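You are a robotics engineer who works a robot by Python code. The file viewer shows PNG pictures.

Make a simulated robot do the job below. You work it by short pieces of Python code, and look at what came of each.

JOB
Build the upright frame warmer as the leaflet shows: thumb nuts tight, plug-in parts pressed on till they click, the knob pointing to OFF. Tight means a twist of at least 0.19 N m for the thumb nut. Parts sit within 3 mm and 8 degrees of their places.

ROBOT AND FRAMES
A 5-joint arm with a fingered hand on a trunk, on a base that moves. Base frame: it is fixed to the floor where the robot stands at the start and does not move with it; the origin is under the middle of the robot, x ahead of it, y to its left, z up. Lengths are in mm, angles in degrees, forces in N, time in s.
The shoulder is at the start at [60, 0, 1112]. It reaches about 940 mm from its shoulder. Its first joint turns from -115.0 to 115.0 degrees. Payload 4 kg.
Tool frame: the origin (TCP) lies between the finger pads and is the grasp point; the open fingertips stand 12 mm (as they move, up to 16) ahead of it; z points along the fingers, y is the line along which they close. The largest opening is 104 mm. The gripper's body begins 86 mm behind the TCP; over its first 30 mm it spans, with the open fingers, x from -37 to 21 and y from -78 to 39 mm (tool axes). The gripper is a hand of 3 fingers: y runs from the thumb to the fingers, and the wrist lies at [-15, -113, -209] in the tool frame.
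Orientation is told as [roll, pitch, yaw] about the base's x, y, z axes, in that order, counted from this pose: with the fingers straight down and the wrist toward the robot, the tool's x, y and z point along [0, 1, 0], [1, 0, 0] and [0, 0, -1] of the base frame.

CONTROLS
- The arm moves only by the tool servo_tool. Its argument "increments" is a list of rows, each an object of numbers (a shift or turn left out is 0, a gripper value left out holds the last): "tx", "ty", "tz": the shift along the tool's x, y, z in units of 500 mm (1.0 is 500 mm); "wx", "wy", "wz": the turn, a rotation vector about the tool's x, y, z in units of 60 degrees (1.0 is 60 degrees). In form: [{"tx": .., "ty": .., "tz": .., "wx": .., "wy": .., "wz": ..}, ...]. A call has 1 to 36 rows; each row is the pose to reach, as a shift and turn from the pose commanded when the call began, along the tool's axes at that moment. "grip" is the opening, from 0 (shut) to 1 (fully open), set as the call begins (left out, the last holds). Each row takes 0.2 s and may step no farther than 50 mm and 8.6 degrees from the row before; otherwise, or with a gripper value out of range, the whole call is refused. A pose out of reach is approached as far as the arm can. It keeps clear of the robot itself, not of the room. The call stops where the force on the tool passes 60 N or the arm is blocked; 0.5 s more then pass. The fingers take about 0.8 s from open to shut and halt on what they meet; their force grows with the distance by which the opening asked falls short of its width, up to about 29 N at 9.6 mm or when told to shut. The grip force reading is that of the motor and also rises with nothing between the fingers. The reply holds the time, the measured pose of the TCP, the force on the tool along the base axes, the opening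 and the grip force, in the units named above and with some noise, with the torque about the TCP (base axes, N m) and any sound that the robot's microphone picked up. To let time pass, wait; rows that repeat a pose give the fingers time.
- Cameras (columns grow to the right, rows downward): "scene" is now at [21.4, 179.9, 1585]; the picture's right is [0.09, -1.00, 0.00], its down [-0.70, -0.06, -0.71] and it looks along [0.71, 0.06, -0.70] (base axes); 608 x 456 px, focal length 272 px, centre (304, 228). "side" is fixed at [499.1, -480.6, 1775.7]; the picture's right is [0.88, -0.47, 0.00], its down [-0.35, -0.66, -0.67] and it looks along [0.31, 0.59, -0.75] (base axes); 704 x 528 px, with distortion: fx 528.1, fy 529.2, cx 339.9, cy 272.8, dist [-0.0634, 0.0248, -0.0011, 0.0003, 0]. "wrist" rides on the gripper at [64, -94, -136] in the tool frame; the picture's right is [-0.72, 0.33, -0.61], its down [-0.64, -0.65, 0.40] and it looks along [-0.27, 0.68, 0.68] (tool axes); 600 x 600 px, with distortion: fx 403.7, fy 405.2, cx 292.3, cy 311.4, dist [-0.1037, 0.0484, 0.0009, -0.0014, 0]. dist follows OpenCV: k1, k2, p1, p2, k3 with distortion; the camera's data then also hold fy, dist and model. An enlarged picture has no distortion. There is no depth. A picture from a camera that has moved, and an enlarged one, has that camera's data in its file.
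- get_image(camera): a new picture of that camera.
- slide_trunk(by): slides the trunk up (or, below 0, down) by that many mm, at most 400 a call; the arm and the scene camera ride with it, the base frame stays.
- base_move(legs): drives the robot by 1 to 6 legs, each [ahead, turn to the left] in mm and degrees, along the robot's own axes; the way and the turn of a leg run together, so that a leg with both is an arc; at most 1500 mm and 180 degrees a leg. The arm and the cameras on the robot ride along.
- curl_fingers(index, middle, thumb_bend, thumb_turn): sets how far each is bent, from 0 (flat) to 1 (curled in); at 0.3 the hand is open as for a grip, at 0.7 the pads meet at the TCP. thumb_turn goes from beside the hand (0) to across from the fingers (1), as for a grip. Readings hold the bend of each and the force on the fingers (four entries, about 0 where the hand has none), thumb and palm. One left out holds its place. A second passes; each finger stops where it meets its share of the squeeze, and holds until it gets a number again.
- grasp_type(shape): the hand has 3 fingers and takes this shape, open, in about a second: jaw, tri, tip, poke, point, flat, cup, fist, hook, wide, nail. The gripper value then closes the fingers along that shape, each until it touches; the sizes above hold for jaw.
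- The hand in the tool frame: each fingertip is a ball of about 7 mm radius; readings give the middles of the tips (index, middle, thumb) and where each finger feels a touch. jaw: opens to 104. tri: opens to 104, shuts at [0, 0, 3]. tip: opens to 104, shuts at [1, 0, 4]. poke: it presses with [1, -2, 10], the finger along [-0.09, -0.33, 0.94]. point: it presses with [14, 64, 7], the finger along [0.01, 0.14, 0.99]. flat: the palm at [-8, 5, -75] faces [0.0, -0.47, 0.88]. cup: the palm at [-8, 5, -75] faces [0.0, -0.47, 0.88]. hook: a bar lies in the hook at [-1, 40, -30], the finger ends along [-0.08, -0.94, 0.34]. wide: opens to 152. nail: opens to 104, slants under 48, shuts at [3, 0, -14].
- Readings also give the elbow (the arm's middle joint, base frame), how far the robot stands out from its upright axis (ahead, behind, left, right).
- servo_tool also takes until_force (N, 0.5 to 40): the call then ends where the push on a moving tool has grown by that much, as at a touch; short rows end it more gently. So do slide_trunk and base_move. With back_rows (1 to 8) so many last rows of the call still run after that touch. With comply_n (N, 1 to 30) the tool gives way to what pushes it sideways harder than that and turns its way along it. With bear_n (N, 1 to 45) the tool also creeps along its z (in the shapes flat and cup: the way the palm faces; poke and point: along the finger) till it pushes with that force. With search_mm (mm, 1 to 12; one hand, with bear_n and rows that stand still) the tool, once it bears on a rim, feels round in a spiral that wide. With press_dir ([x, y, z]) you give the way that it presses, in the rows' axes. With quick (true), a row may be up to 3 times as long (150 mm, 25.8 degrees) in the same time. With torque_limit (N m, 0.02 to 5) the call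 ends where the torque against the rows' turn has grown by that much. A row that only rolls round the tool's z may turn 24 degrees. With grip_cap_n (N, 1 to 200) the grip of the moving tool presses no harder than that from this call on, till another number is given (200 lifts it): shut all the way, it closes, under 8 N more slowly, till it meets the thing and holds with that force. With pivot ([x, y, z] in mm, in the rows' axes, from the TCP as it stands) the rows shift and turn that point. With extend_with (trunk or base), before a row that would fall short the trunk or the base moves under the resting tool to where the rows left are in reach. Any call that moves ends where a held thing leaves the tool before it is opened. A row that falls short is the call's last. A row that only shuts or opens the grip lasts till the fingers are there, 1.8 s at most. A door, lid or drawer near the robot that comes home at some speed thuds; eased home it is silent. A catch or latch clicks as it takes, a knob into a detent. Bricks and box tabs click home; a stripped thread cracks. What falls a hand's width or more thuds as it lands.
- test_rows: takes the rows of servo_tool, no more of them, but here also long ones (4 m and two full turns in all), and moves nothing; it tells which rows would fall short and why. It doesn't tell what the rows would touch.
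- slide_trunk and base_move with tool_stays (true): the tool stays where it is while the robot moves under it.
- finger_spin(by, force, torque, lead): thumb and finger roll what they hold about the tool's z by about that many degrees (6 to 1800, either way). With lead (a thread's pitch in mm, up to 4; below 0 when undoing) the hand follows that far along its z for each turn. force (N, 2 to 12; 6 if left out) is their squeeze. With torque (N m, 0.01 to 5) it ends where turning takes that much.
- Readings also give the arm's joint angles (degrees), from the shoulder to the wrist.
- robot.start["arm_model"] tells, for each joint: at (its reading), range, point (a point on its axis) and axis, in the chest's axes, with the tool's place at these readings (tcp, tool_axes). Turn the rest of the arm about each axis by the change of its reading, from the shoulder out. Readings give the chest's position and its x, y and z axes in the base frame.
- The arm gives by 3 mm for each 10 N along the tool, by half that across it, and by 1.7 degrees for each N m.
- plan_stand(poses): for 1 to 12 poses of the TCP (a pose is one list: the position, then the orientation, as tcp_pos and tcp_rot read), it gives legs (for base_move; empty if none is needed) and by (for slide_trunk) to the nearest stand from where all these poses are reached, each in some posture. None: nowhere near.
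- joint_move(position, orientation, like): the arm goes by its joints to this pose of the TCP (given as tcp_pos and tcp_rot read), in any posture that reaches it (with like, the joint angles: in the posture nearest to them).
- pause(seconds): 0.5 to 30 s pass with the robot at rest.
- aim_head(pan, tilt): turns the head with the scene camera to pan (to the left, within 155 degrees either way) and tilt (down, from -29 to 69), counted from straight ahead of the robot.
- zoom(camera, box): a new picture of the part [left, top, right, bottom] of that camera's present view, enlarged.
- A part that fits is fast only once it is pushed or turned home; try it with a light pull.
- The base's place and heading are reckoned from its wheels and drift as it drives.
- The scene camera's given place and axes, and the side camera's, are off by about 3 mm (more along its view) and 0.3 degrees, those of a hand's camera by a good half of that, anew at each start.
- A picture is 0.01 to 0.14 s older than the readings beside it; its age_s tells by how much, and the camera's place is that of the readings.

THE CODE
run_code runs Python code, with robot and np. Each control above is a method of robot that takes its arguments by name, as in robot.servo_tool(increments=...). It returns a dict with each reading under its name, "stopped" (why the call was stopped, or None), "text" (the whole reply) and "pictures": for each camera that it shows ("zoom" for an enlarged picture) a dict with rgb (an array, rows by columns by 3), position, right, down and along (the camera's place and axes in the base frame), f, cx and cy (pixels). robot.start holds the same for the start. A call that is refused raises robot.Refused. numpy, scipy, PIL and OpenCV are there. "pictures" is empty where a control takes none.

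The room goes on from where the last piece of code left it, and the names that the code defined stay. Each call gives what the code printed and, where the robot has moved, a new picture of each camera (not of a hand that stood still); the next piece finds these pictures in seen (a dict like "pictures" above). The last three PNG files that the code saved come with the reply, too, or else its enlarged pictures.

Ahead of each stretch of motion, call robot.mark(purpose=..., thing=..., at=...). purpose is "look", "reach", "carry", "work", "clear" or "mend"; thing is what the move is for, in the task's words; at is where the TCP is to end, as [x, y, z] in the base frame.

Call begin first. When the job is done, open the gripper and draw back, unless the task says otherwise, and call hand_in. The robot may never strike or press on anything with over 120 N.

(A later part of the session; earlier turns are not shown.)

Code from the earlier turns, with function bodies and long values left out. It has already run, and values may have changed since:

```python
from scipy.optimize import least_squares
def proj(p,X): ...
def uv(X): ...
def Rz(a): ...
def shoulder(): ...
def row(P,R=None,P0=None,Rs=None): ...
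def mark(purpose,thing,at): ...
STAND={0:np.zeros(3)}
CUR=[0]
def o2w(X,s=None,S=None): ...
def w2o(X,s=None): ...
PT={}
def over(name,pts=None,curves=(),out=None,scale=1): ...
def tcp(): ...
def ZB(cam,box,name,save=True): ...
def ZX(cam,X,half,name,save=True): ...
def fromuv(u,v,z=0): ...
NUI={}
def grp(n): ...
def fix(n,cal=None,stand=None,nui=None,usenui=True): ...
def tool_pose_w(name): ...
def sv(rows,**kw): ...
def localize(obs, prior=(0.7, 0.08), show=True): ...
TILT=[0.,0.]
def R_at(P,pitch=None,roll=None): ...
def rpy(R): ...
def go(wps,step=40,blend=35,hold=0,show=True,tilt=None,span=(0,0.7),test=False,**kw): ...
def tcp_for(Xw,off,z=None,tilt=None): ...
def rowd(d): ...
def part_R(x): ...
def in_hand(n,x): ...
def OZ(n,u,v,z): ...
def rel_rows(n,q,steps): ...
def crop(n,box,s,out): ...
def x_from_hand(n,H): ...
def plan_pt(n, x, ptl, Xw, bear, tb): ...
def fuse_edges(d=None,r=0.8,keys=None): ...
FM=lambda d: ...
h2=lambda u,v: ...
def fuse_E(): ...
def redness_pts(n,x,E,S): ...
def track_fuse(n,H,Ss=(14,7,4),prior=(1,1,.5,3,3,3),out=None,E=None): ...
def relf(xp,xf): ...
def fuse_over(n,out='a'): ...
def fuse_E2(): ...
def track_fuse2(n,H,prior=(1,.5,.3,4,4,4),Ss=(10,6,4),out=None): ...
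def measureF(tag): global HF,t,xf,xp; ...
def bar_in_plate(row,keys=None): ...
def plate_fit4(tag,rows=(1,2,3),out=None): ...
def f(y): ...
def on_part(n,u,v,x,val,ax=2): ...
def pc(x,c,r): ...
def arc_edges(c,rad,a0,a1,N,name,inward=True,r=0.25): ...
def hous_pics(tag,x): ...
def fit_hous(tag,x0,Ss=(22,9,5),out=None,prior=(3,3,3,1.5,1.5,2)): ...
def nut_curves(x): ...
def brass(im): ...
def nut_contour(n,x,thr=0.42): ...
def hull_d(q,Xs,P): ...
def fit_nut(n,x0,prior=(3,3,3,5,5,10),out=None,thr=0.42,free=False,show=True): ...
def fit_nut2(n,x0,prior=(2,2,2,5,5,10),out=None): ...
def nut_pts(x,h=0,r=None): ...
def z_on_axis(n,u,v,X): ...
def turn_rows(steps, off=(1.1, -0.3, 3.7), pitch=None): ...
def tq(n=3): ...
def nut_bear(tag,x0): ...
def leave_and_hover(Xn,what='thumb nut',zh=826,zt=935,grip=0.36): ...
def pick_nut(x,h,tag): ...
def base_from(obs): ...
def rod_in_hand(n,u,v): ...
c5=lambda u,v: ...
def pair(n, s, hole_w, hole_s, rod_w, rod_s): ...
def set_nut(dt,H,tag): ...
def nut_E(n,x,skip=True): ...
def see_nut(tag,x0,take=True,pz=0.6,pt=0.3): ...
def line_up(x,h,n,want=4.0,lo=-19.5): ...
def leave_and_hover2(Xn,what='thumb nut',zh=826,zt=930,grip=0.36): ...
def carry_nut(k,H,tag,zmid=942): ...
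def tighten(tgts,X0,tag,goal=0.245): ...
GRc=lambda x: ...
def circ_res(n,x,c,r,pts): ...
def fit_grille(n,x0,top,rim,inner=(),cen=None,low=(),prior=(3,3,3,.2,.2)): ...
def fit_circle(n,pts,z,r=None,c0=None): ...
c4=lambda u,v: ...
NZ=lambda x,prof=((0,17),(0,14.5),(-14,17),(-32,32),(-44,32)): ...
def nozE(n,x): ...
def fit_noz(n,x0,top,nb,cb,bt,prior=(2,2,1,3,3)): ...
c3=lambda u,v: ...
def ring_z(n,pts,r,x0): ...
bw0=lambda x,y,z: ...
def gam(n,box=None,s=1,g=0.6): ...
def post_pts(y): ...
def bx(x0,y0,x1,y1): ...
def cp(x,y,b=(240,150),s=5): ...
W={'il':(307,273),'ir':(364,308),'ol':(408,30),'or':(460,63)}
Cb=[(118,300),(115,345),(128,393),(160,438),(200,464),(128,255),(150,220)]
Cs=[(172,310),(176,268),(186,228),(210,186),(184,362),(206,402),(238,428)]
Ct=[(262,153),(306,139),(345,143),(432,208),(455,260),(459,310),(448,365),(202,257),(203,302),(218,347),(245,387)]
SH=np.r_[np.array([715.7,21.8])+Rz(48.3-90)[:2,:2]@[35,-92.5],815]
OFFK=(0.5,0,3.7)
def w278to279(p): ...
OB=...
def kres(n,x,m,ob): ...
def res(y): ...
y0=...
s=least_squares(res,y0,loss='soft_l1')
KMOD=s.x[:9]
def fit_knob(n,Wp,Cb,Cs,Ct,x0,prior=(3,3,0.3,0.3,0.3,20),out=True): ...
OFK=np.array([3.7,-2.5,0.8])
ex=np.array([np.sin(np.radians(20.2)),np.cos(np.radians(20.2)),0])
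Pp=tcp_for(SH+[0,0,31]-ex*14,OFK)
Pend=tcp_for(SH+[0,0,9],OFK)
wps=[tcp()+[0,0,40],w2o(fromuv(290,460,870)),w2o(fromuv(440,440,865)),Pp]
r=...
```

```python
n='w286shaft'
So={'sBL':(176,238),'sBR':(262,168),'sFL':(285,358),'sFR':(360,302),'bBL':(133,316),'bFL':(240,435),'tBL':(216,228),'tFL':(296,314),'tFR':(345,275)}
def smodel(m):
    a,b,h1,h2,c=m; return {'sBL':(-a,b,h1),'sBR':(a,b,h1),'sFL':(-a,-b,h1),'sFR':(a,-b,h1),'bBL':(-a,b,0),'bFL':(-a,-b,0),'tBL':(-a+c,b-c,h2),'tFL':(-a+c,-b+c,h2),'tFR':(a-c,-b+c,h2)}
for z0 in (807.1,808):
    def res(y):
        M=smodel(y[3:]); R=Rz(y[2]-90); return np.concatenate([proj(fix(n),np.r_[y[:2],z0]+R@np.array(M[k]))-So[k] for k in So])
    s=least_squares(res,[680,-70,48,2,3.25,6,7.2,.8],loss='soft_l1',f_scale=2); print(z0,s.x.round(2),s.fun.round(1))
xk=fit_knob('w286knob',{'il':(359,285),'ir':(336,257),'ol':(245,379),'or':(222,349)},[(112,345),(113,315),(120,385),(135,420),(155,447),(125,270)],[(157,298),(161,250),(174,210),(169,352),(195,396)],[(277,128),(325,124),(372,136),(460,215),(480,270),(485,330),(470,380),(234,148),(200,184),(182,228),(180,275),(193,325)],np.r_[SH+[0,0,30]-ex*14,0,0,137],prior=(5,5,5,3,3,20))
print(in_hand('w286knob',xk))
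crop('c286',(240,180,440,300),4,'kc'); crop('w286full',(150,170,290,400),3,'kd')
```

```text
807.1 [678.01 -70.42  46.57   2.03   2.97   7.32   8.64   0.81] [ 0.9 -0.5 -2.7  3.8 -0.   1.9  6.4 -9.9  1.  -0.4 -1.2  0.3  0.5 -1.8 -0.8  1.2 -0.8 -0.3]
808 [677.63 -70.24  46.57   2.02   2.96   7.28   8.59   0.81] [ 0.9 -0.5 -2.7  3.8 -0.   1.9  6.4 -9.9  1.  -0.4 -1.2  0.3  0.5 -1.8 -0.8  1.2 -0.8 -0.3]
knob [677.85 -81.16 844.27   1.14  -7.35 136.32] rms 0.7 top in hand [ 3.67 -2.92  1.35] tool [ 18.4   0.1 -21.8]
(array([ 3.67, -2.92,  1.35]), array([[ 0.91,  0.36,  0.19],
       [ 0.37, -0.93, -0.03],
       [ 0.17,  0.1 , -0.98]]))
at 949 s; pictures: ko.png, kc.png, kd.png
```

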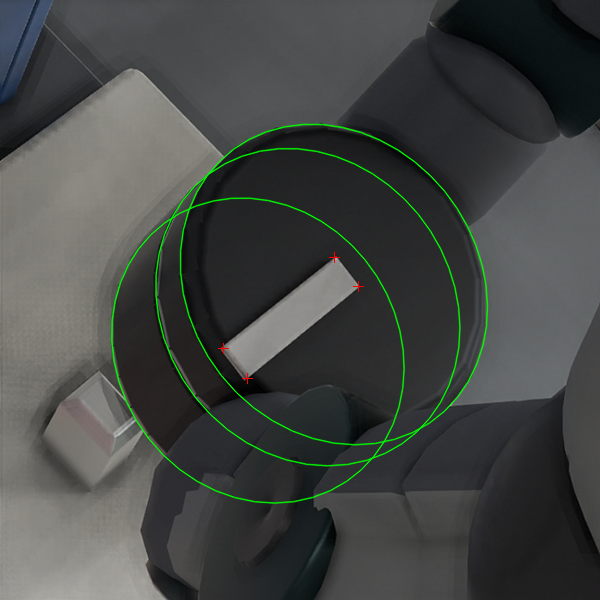

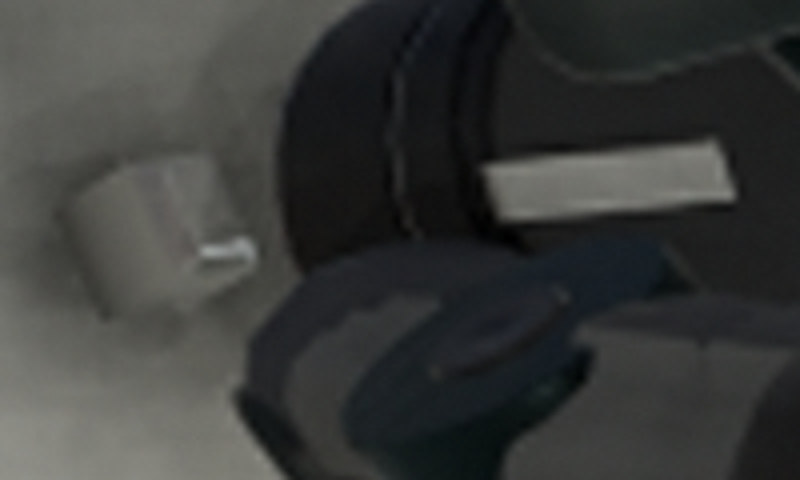

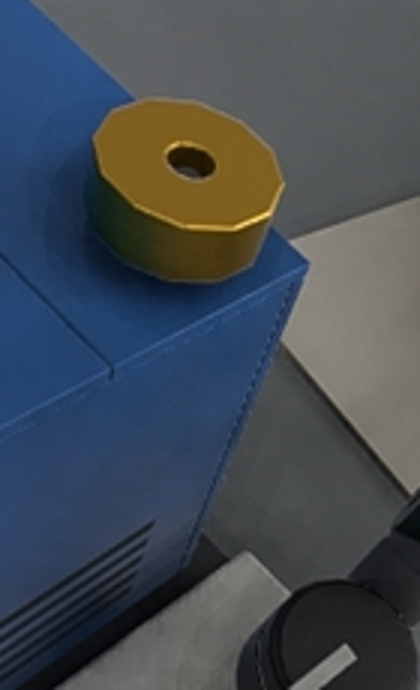

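```python
ZB('wrist',[0,500,100,600],'w287a'); ZB('wrist',[125,410,225,510],'w287b'); crop('s276w',(225,275,425,385),5,'kc')
```

```text
at 949 s; pictures: w287a.png, w287b.png, kc.png
```

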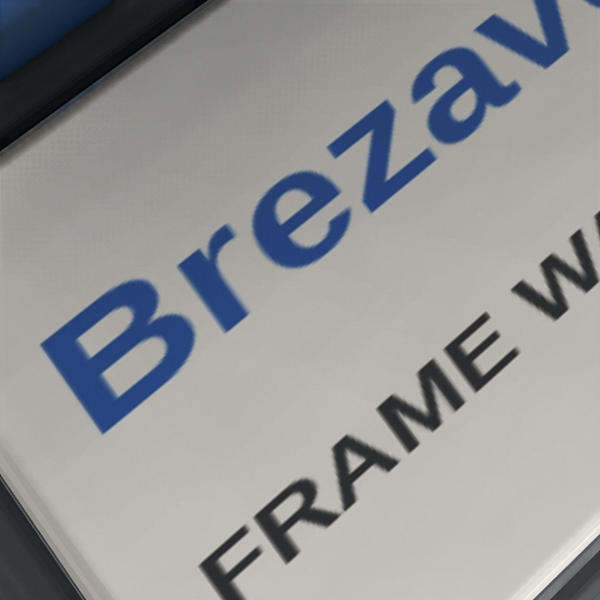

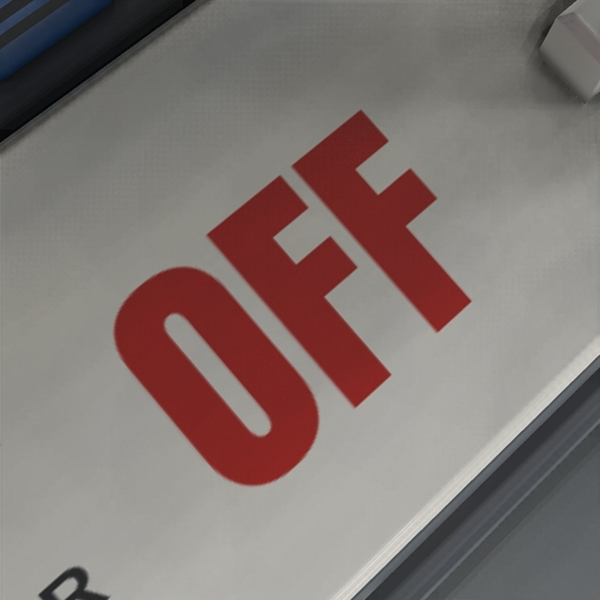

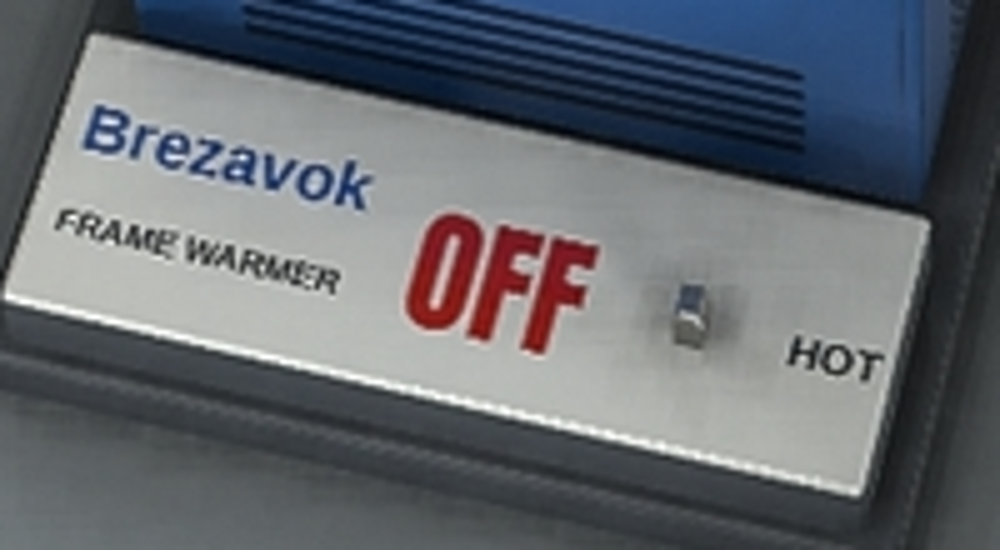

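```python
ZP=807.5
f1=lambda x,y: OZ('s276w',*cp(x,y,b=(225,275),s=5),ZP); f2=lambda x,y: OZ('s277shaft',x,y,ZP)
PAN={'Btl':f1(91,104),'Bbl':f1(81,149),'F2tr':f2(300,235),'F2br':f2(250,335),'F2bl':f2(227,330),'F1tl':f2(205,215),'F1bl':f2(177,318),'BR':f2(612,206),'shFL':f2(369,324),'shFR':f2(398,331)}
print([grp(n) for n in ('w287a','w287b','w286knob','w286shaft','w286full')])
obs=[('w287a',PAN['Btl'],39,344),('w287a',PAN['Bbl'],104,434),('w287b',PAN['F2tr'],361,110),('w287b',PAN['F2br'],472,301),('w287b',PAN['F2bl'],438,333),('w287b',PAN['F1tl'],206,236),('w287b',PAN['F1bl'],356,408),('w286knob',PAN['BR'],134,66),('w286shaft',PAN['shFL'],240,435)]
localize(obs,prior=(3,0.15))
n='w286shaft'
def res(y):
    M=smodel(y[3:]); R=Rz(y[2]-90); return np.concatenate([proj(fix(n),np.r_[y[:2],ZP]+R@np.array(M[k]))-So[k] for k in So if k!='sFR'])
s=least_squares(res,[680,-70,48,2,3.25,6,7.2,.8],loss='soft_l1',f_scale=2); print(s.x.round(2),s.fun.round(1)); SHW=s.x.copy()
e=f2(549,468)-f2(0,345); print('front edge bearing+90',np.degrees(np.arctan2(e[1],e[0]))+90)
KO=({'il':(359,285),'ir':(336,257),'ol':(245,379),'or':(222,349)},[(112,345),(113,315),(120,385),(135,420),(155,447),(125,270)],[(157,298),(161,250),(174,210),(169,352),(195,396)],[(277,128),(325,124),(372,136),(460,215),(480,270),(485,330),(470,380),(234,148),(200,184),(182,228),(180,275),(193,325)])
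xk=fit_knob('w286knob',*KO,xk,prior=(5,5,5,3,3,20),out=False)
mouth=xk[:3]+part_R(xk)@[0,0,-15.8]; print('mouth',mouth,'shaft top',np.r_[SHW[:2],ZP+SHW[6]])
# the head camera's view of the pointer and the shaft
q=fix('c286'); m=KMOD
for nm,X,p in [('il',xk[:3]+part_R(xk)@[-m[0],m[1],m[3]],(737,200)),('ir',xk[:3]+part_R(xk)@[m[0],m[1],m[3]],(718,140)),('ol',xk[:3]+part_R(xk)@[-m[0],m[2],m[3]],(500,222)),('or',xk[:3]+part_R(xk)@[m[0],m[2],m[3]],(484,163)),('shaft tFL',np.r_[SHW[:2],ZP]+Rz(SHW[2]-90)@smodel(SHW[3:])['tFL'],(200,253)),('shaft bBL',np.r_[SHW[:2],ZP]+Rz(SHW[2]-90)@smodel(SHW[3:])['bBL'],(65,205))]:
    print(nm,(proj(q,X)-cp(*p,b=(240,180),s=4)).round(1))
print(np.linalg.norm(proj(q,mouth)-proj(q,mouth+q['right'])))
```

```text
['w286shaft', 'w286shaft', 'w286shaft', 'w286shaft', 'w286shaft']
pose error [ 0.58 -2.1   1.35  0.04  0.    0.62] px [-10.78   4.76   3.46  -1.41   0.95   0.18   1.2   -3.22   0.35  -2.76   3.22   1.24   1.13  -5.29   1.81  -1.73  -9.98   4.21]
[679.65 -71.66  47.68   2.11   3.     7.41   8.53   0.86] [ 0.5 -0.9 -0.7  0.3  1.1  1.2  0.4 -0.1 -0.4  0.1  0.5 -0.  -1.2  1.  -0.3 -2. ]
front edge bearing+90 48.70389112164449
knob [679.16 -82.22 845.56   1.16  -7.44 136.91] rms 0.69 top in hand [ 3.66 -2.91  1.37] tool [ 18.4   0.1 -21.2]
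mouth [680.32 -80.51 829.9 ] shaft top [679.65 -71.66 816.03]
il [ 3.3 -1.6]
ir [ 3.1 -0.4]
ol [ 6.  -0.3]
or [5.1 0.6]
shaft tFL [2.9 1.1]
shaft bBL [0.7 2.2]
4.99353190967804
at 949 s; pictures: none, as the robot has not moved
```

```python
NUI['w286shaft']=np.array([0,0,0.3,0,0,0.0])
n='w286shaft'; s=least_squares(res,SHW,loss='soft_l1',f_scale=2); SHW=s.x.copy(); print(SHW.round(2))
xk=fit_knob('w286knob',*KO,xk,prior=(5,5,5,3,3,20),out=False); mouth=xk[:3]+part_R(xk)@[0,0,-15.8]; ST_=np.r_[SHW[:2],ZP+SHW[6]]; print(mouth-ST_)
PAN={o[0]+str(i):OZ(o[0],o[2],o[3],ZP) for i,o in enumerate(obs)}; PAN=dict(zip(['Btl','Bbl','F2tr','F2br','F2bl','F1tl','F1bl','BR','shFL'],PAN.values()))
e=PAN['F2br']-PAN['F1bl']; print('print bearing',np.degrees(np.arctan2(e[1],e[0]))+90)
q=plan_pt('w286knob',xk,(0,0,-15.8),ST_+[0,0,3.2],137.9,0.8)
r=sv(rel_rows('w286knob',q,[(0.45,2.5),(0.85,2.0),(1,0),(1,0)])); TILT[:]=q[3:]
ZB('wrist',[208,344,310,446],'w288knob'); ZB('wrist',[125,390,235,500],'w288b'); ZX('scene',SH+[0,0,10],22,'c288')
```

```text
[678.04 -70.44  47.07   2.1    2.98   7.36   8.48   0.86]
knob [677.86 -81.17 844.55   1.13  -7.42 136.29] rms 0.69 top in hand [ 3.66 -2.91  1.36] tool [ 18.4   0.1 -21.8]
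[ 1.01 -9.04 12.91]
print bearing 48.06407420417014
tcp [ 680.1 -153.3  834.7] shift [ 0.2  9.2 -9.7] roll,pitch [18.13 -0.14] part right-down -7.26
t=950.2 P=[ 679.16 -154.89  833.81] (read [678.8, -154.4, 834.4]) rot=[18.2, 0.3, -27.4] F=[0.5, 0.0, -0.6] T=[0.01, -0.02, -0.01] w=18.7 g=11.2 ff=[10.2, 0.0, 0.0, 0.0, 10.3, 0.1] tips=[[-0.2, 14.2, 3.7], [-7.6, -2.9, -58.9], [-0.7, -19.8, 3.6]] stopped=None
   >> touch: [[1.2, 9.5, 3.9], -, [1.0, -13.8, 4.3]]
at 950 s; pictures: scene, wrist, side, w288knob.png, w288b.png, c288.png
```

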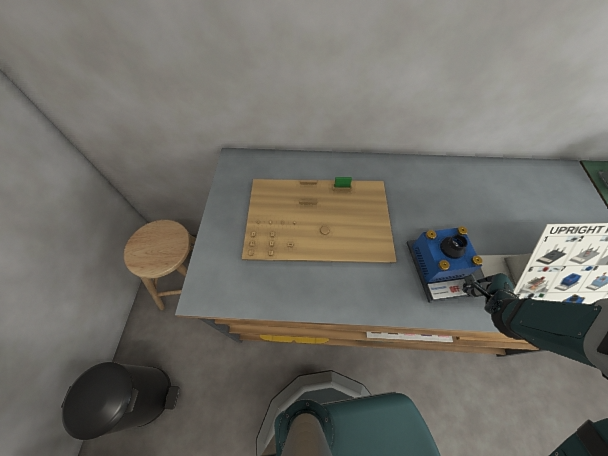

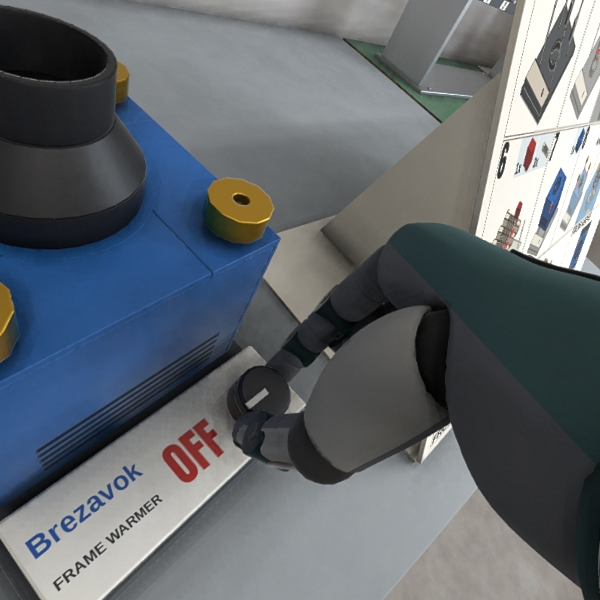

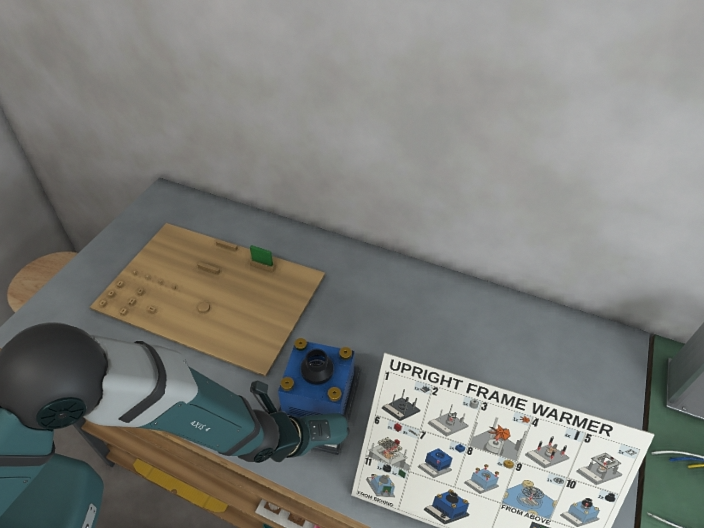

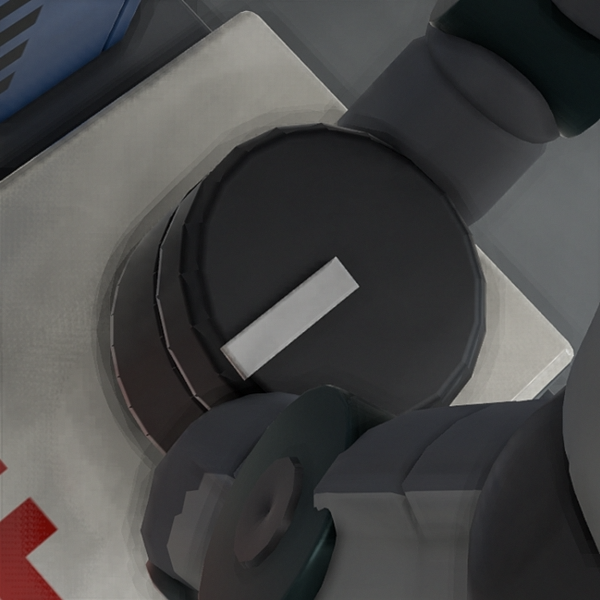

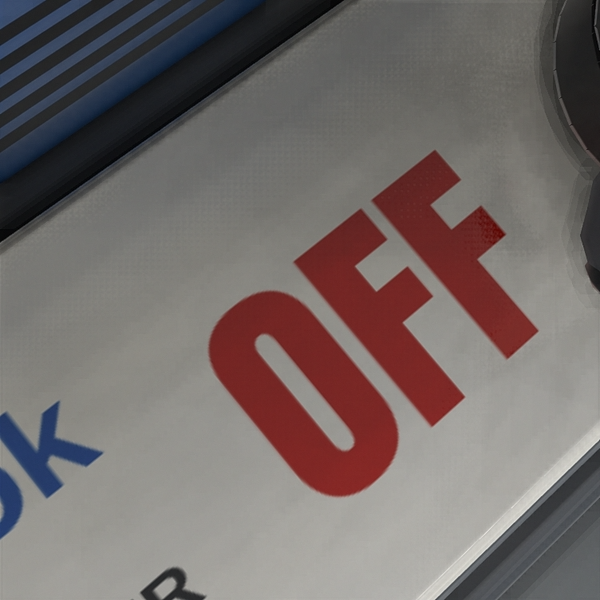

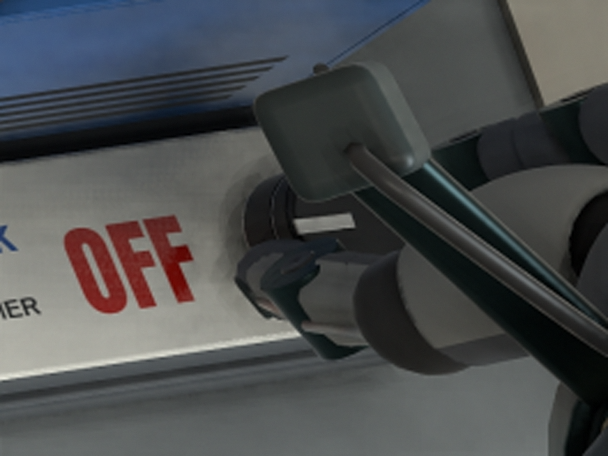

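```python
ZB('wrist',[0,500,100,600],'w288a')
localize([('w288b',PAN['F2tr'],436,150),('w288b',PAN['F2br'],539,331),('w288b',PAN['F2bl'],507,360),('w288b',PAN['F1tl'],294,262),('w288b',PAN['F1bl'],432,428),('w288knob',PAN['BR'],247,9)],prior=(2,0.15))
HK=in_hand('w286knob',xk); x2=x_from_hand('w288knob',HK); mouth=x2[:3]+part_R(x2)@[0,0,-15.8]; print(x2.round(2),mouth-ST_)
```

```text
pose error [ 0.22  0.2   0.7  -0.03 -0.02 -0.03] px [-1.29  0.78 -0.45 -0.34  0.55 -0.56 -0.83  1.33  0.7  -1.1   1.38 -0.03]
[676.39 -73.66 834.42   1.17  -6.95 137.33] [-0.59 -1.6   2.75]
at 950 s; pictures: w288a.png
```

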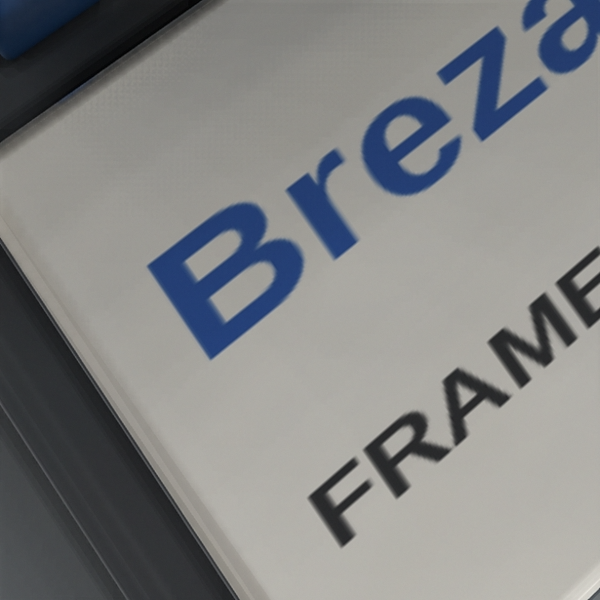

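```python
w2d=lambda d: Rz(-STAND[CUR[0]][2])@np.array(d,float)
rows=[rowd(w2d([0.6,1.6,-0.8]))]*2+[rowd(w2d([0.6+0.075*max(0,z-3.5),1.6+0.1*max(0,z-3.5),-z])) for z in (2,3,4,5.2,6.5,8)]
r=sv(rows,until_force=2.5)
ZB('wrist',[208,344,310,446],'w289knob'); ZB('wrist',[125,390,235,500],'w289b'); ZX('scene',SH+[0,0,10],22,'c289')
```

```text
t=952.5 P=[ 678.79 -152.15  828.35] (read [679.0, -152.8, 827.1]) rot=[18.0, 0.1, -26.9] F=[-0.6, 0.4, 0.9] T=[-0.04, 0.01, 0.0] w=18.8 g=11.3 ff=[10.2, 0.0, 0.0, 0.0, 10.9, 0.0] tips=[[-0.2, 14.2, 3.7], [-7.6, -2.9, -58.9], [0.9, -19.0, 3.6]] stopped=stopped in row 8: the force on the tool changed by as much as was asked; the commanded pose now lies on the row's line, as far along as the tool got
   >> touch: [[1.1, 9.4, 2.7], -, [3.2, -13.8, 4.2]]
   >> stopped in row 8: the force on the tool changed by as much as was asked; the commanded pose now lies on the row's line, as far along as the tool got
at 952 s; pictures: scene, wrist, side, w289knob.png, w289b.png, c289.png
```

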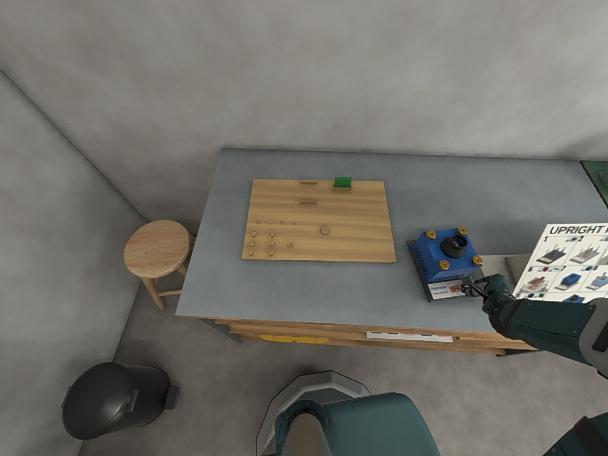

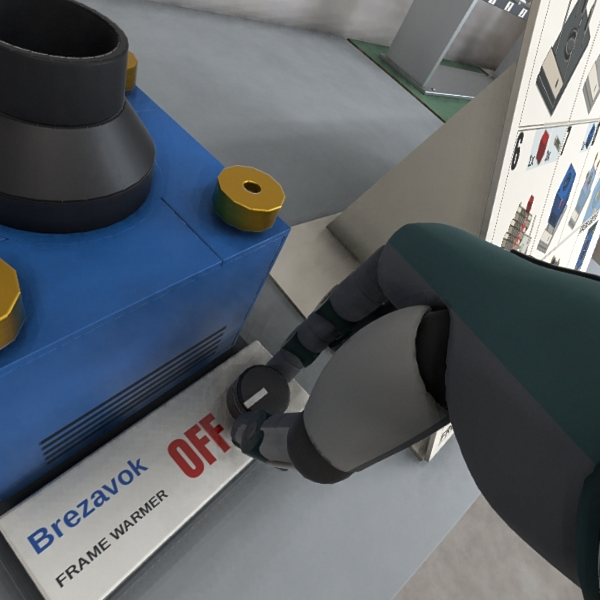

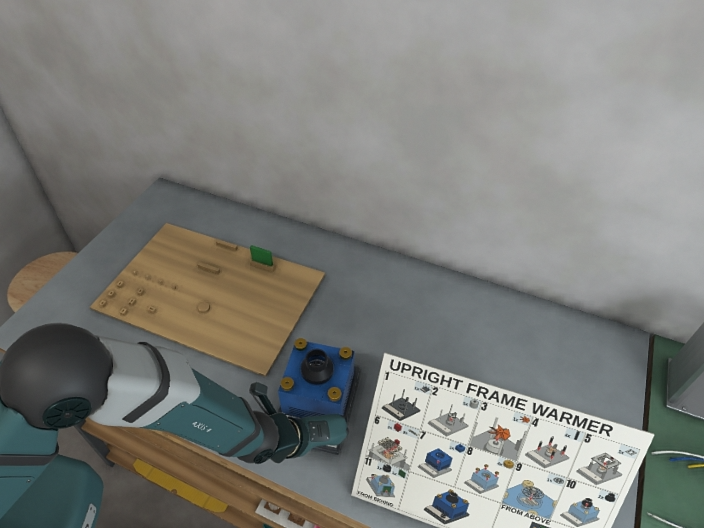

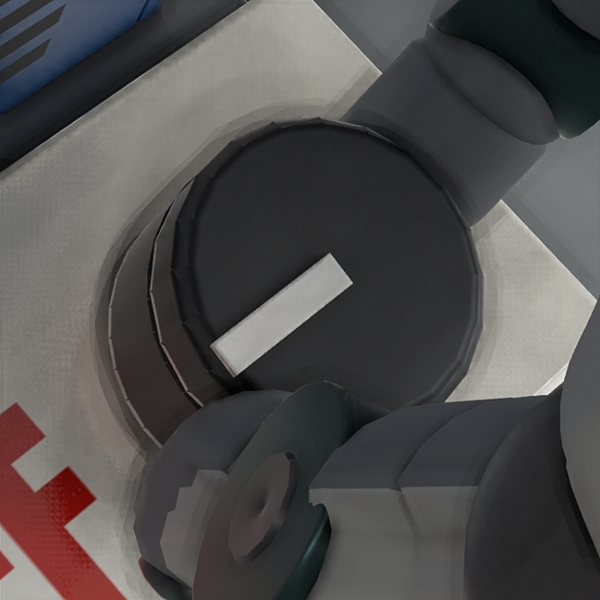

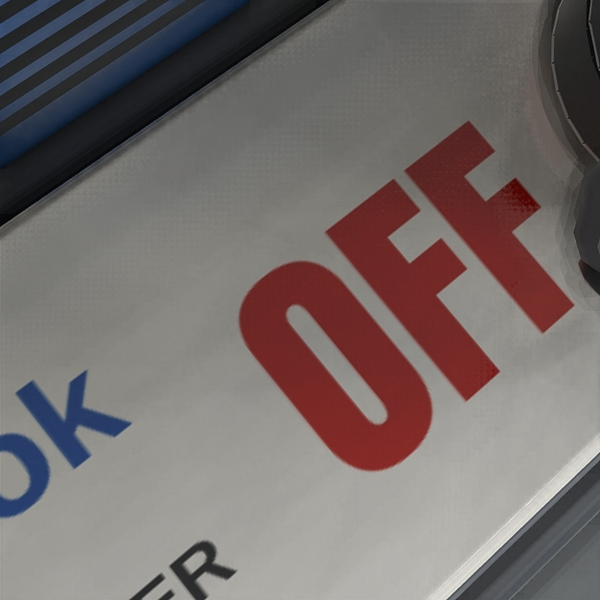

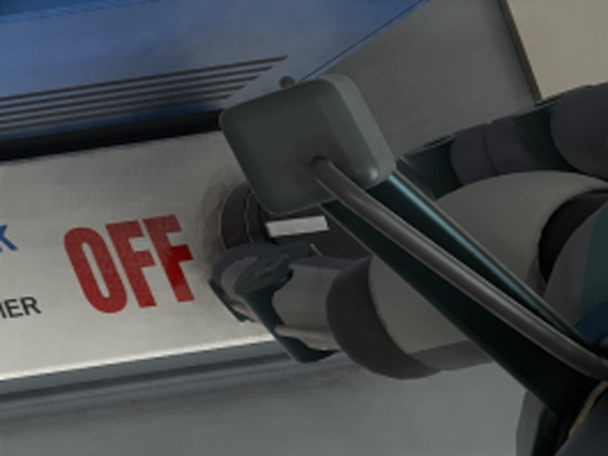

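```python
localize([('w289b',PAN['F2tr'],470,121),('w289b',PAN['F2br'],575,305),('w289b',PAN['F2bl'],543,334),('w289b',PAN['F1tl'],325,233),('w289b',PAN['F1bl'],467,402)],prior=(1.5,0.15))
x2=x_from_hand('w289knob',HK)
KO=({'il':(353,282),'ir':(331,253),'ol':(233,377),'or':(211,346)},[(108,334),(111,288),(116,378),(134,416),(160,449),(126,245)],[(149,293),(153,244),(167,203),(160,347),(186,392)],[(274,122),(322,117),(370,130),(460,212),(478,265),(483,315),(474,365),(230,142),(194,178),(175,222),(172,270),(184,320)])
x3=fit_knob('w289knob',*KO,x2,prior=(3,3,1.5,4,4,20)); mouth=x3[:3]+part_R(x3)@[0,0,-15.8]; print(x2.round(2),mouth-ST_,x3[:3]-ST_)
```

```text
pose error [ 0.6  -0.89 -0.18 -0.03 -0.    0.04] px [-0.99  0.14 -0.08  0.14  0.45 -0.05  0.19  0.25  0.39 -0.48]
knob [675.82 -71.17 829.05  -1.32  -8.31 136.67] rms 0.94 top in hand [ 4.54 -3.52  0.59] tool [ 17.9   0.1 -20.3]
[676.18 -71.94 828.04   0.97  -6.9  137.82] [-0.38  0.68 -2.56] [-2.21 -0.73 13.07]
at 952 s; pictures: ko.png
```

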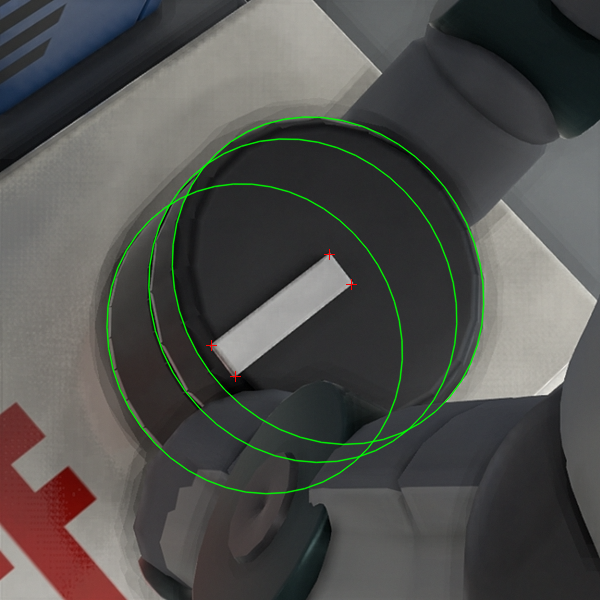

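```python
mark('work','knob',tcp()+[1.5,0.4,-6])
rows=[rowd(w2d([1.5*f,0.6*f,-z])) for f,z in ((0.5,0.4),(1,1.0),(1,2),(1,3),(1,4),(1,5),(1,6),(1,7),(1,8))]
r=sv(rows,until_force=5)
ZB('wrist',[208,344,310,446],'w290knob'); ZB('wrist',[125,390,235,500],'w290b'); ZX('scene',SH+[0,0,10],22,'c290')
```

```text
t=954.9 P=[ 679.7  -151.92  823.81] (read [679.5, -152.8, 822.6]) rot=[18.0, 0.1, -26.9] F=[-1.3, -1.0, 1.8] T=[0.04, 0.03, 0.03] w=18.8 g=11.4 ff=[9.7, 0.0, 0.0, 0.0, 11.4, 0.0] tips=[[-0.2, 14.2, 3.7], [-8.9, -1.7, -58.9], [0.9, -19.0, 3.6]] stopped=stopped in row 9: the force on the tool changed by as much as was asked; the commanded pose now lies on the row's line, as far along as the tool got
   >> touch: [[1.4, 10.0, 4.2], -, [1.7, -14.4, 3.9]]
   >> heard: snap
   >> stopped in row 9: the force on the tool changed by as much as was asked; the commanded pose now lies on the row's line, as far along as the tool got
at 955 s; pictures: scene, wrist, side, w290knob.png, w290b.png, c290.png
```

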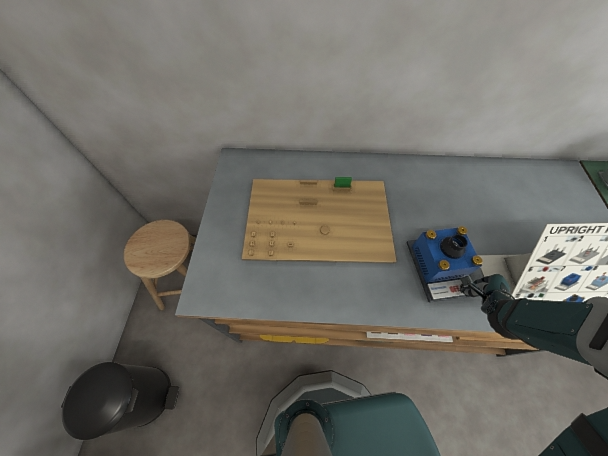

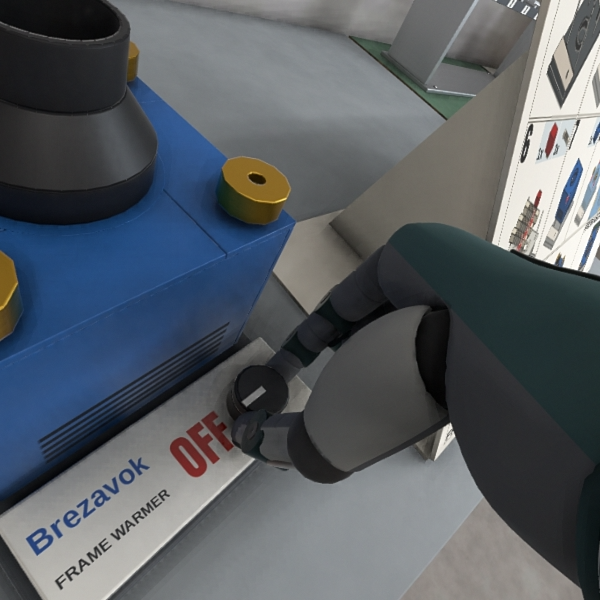

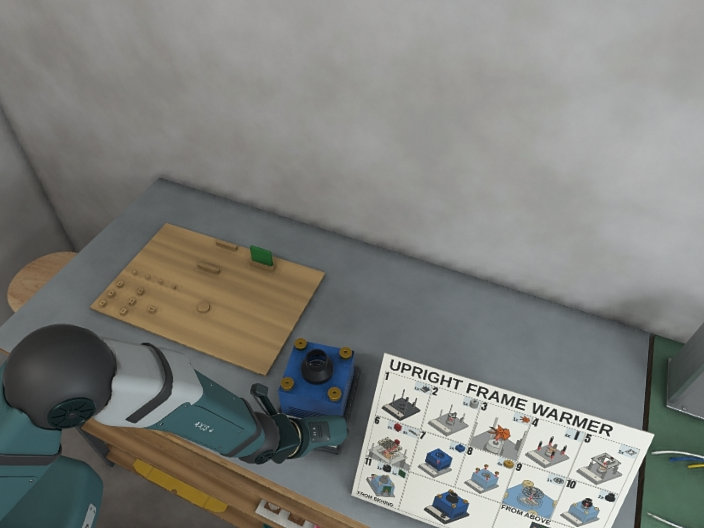

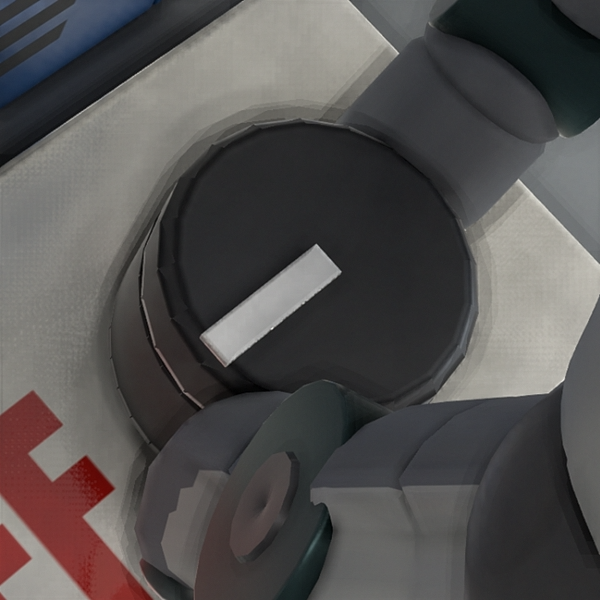

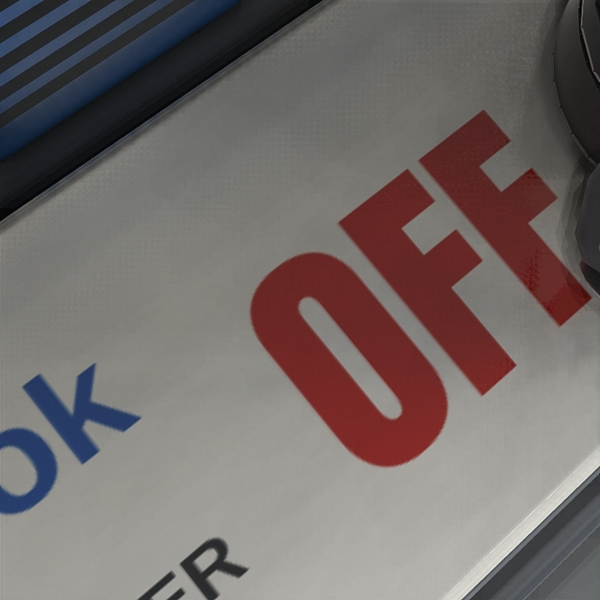

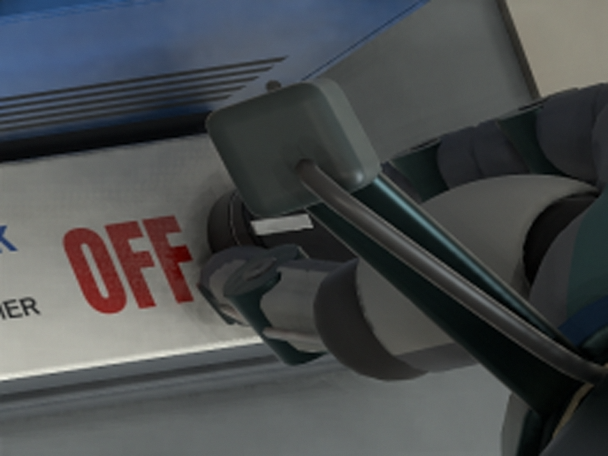

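```python
r=sv([rowd(np.array([0,0,z])) for z in (1,2,3,4,5)],until_force=3.5)
ZB('wrist',[208,344,310,446],'w291knob'); ZB('wrist',[125,390,235,500],'w291b')
```

```text
t=956.4 P=[ 680.34 -153.51  823.63] (read [679.6, -152.9, 825.3]) rot=[18.0, 0.1, -26.9] F=[-1.7, -0.3, -1.4] T=[0.0, 0.03, 0.02] w=18.2 g=10.9 ff=[8.8, 0.0, 0.0, 0.0, 10.1, 0.0] tips=[[-0.2, 14.2, 3.7], [-8.9, -1.7, -58.9], [-0.6, -18.1, 2.3]] stopped=stopped in row 5: the force on the tool changed by as much as was asked; the commanded pose now lies on the row's line, as far along as the tool got
   >> touch: [[0.3, 9.8, 4.1], -, [1.1, -14.0, 4.3]]
   >> stopped in row 5: the force on the tool changed by as much as was asked; the commanded pose now lies on the row's line, as far along as the tool got
at 956 s; pictures: scene, wrist, side, w291knob.png, w291b.png
```

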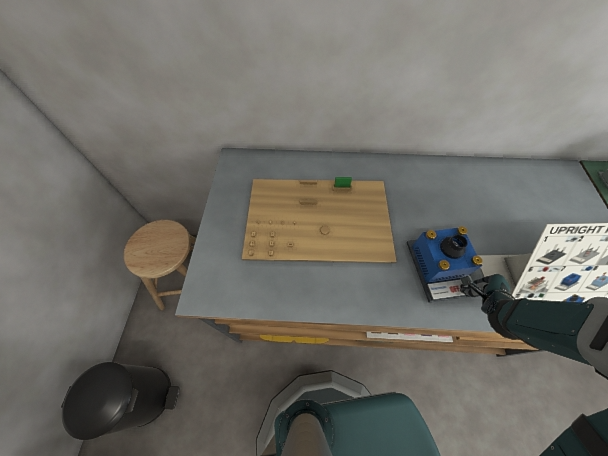

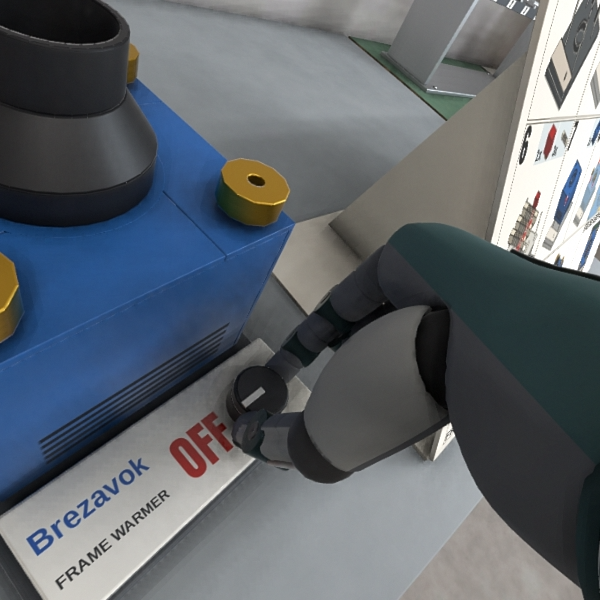

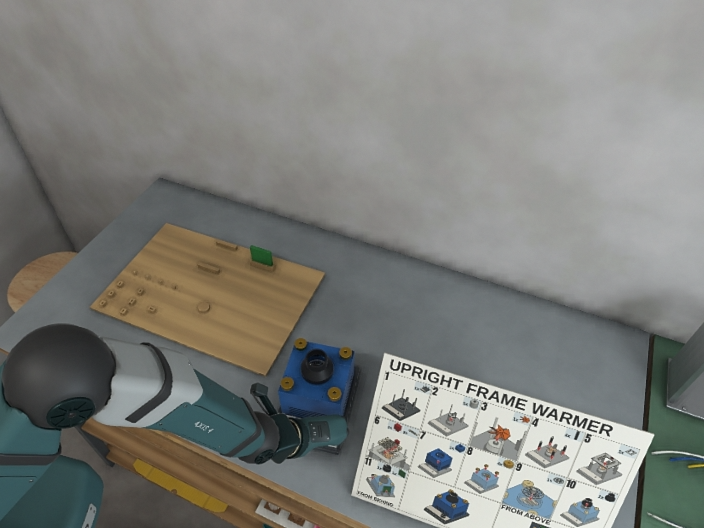

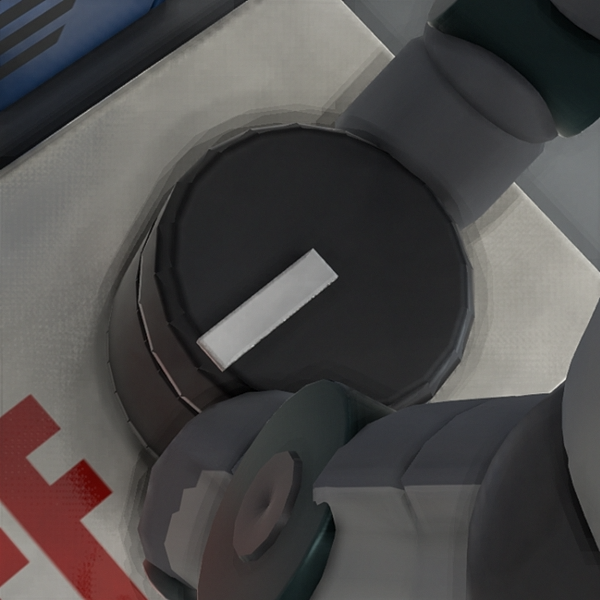

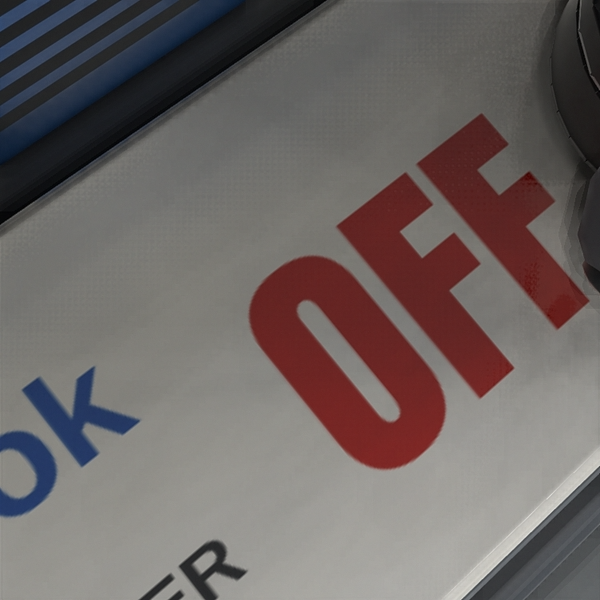

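```python
FT=np.mean([PT[k] for k in ('fTFL','fTBL','fTBR','fTFR')],0); print(FT,uv(FT),uv(o2w(shoulder())),shoulder())
for pt in (0,-3,-5,-7,-10):
    for dz in (0,25):
        Pp=tcp_for(FT+[0,0,dz],(0.7,-1,1),tilt=[0,pt]); t=robot.test_rows(increments=[row(Pp,R_at(Pp,pt,0))])['text']; print(pt,dz,round(rpy(R_at(Pp,pt,0))[2]+6.66,1),t.split('\n')[0][:200])
ZX('side',FT-[0,0,25],34,'s292f'); ZX('scene',FT-[0,0,25],22,'c292f')
```

```text
[758.12 414.95 845.14] [150.17 851.11 845.14] [ 177.26   18.41 1112.4 ] [ 124.98 -138.9  1112.4 ]
0 0 39.5 would fall short: row 1 (row 1: the arm can't take that pose from this posture; short by 326.0 mm and 40.0 degrees; no clear posture reaches the last pose from here; it does with the tool turned by [1
0 25 39.5 would fall short: row 1 (row 1: the arm is stretched; short by 27.0 mm and 3.0 degrees; no clear posture reaches the last pose from here; it does with the tool turned by [16.0, -25.0, 0.0] degrees abo
-3 0 39.5 would fall short: row 1 (row 1: the arm can't take that pose from this posture; short by 351.0 mm and 43.0 degrees; no clear posture reaches the last pose from here; it does with the tool turned by [1
-3 25 39.5 would fall short: row 1 (row 1: the arm can't take that pose from this posture; short by 343.0 mm and 42.0 degrees; no clear posture reaches the last pose from here; it does with the tool turned by [1
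-5 0 39.5 would fall short: row 1 (row 1: the arm can't take that pose from this posture; short by 364.0 mm and 45.0 degrees; no clear posture reaches the last pose from here; it does with the tool turned by [1
-5 25 39.5 would fall short: row 1 (row 1: the arm can't take that pose from this posture; short by 355.0 mm and 43.0 degrees; no clear posture reaches the last pose from here; it does with the tool turned by [1
-7 0 39.5 would fall short: row 1 (row 1: the arm can't take that pose from this posture; short by 364.0 mm and 45.0 degrees; another posture of the arm reaches the last pose; with extend_with the robot looks f
-7 25 39.5 would fall short: row 1 (row 1: the arm can't take that pose from this posture; short by 366.0 mm and 44.0 degrees; another posture of the arm reaches the last pose; with extend_with the robot looks f
-10 0 39.5 would fall short: row 1 (row 1: the arm can't take that pose from this posture; short by 376.0 mm and 46.0 degrees; another posture of the arm reaches the last pose; with extend_with the robot looks f
-10 25 39.5 would fall short: row 1 (row 1: the arm can't take that pose from this posture; short by 378.0 mm and 47.0 degrees; another posture of the arm reaches the last pose; with extend_with the robot looks f
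at 956 s; pictures: scene, wrist, side, s292f.png, c292f.png
```

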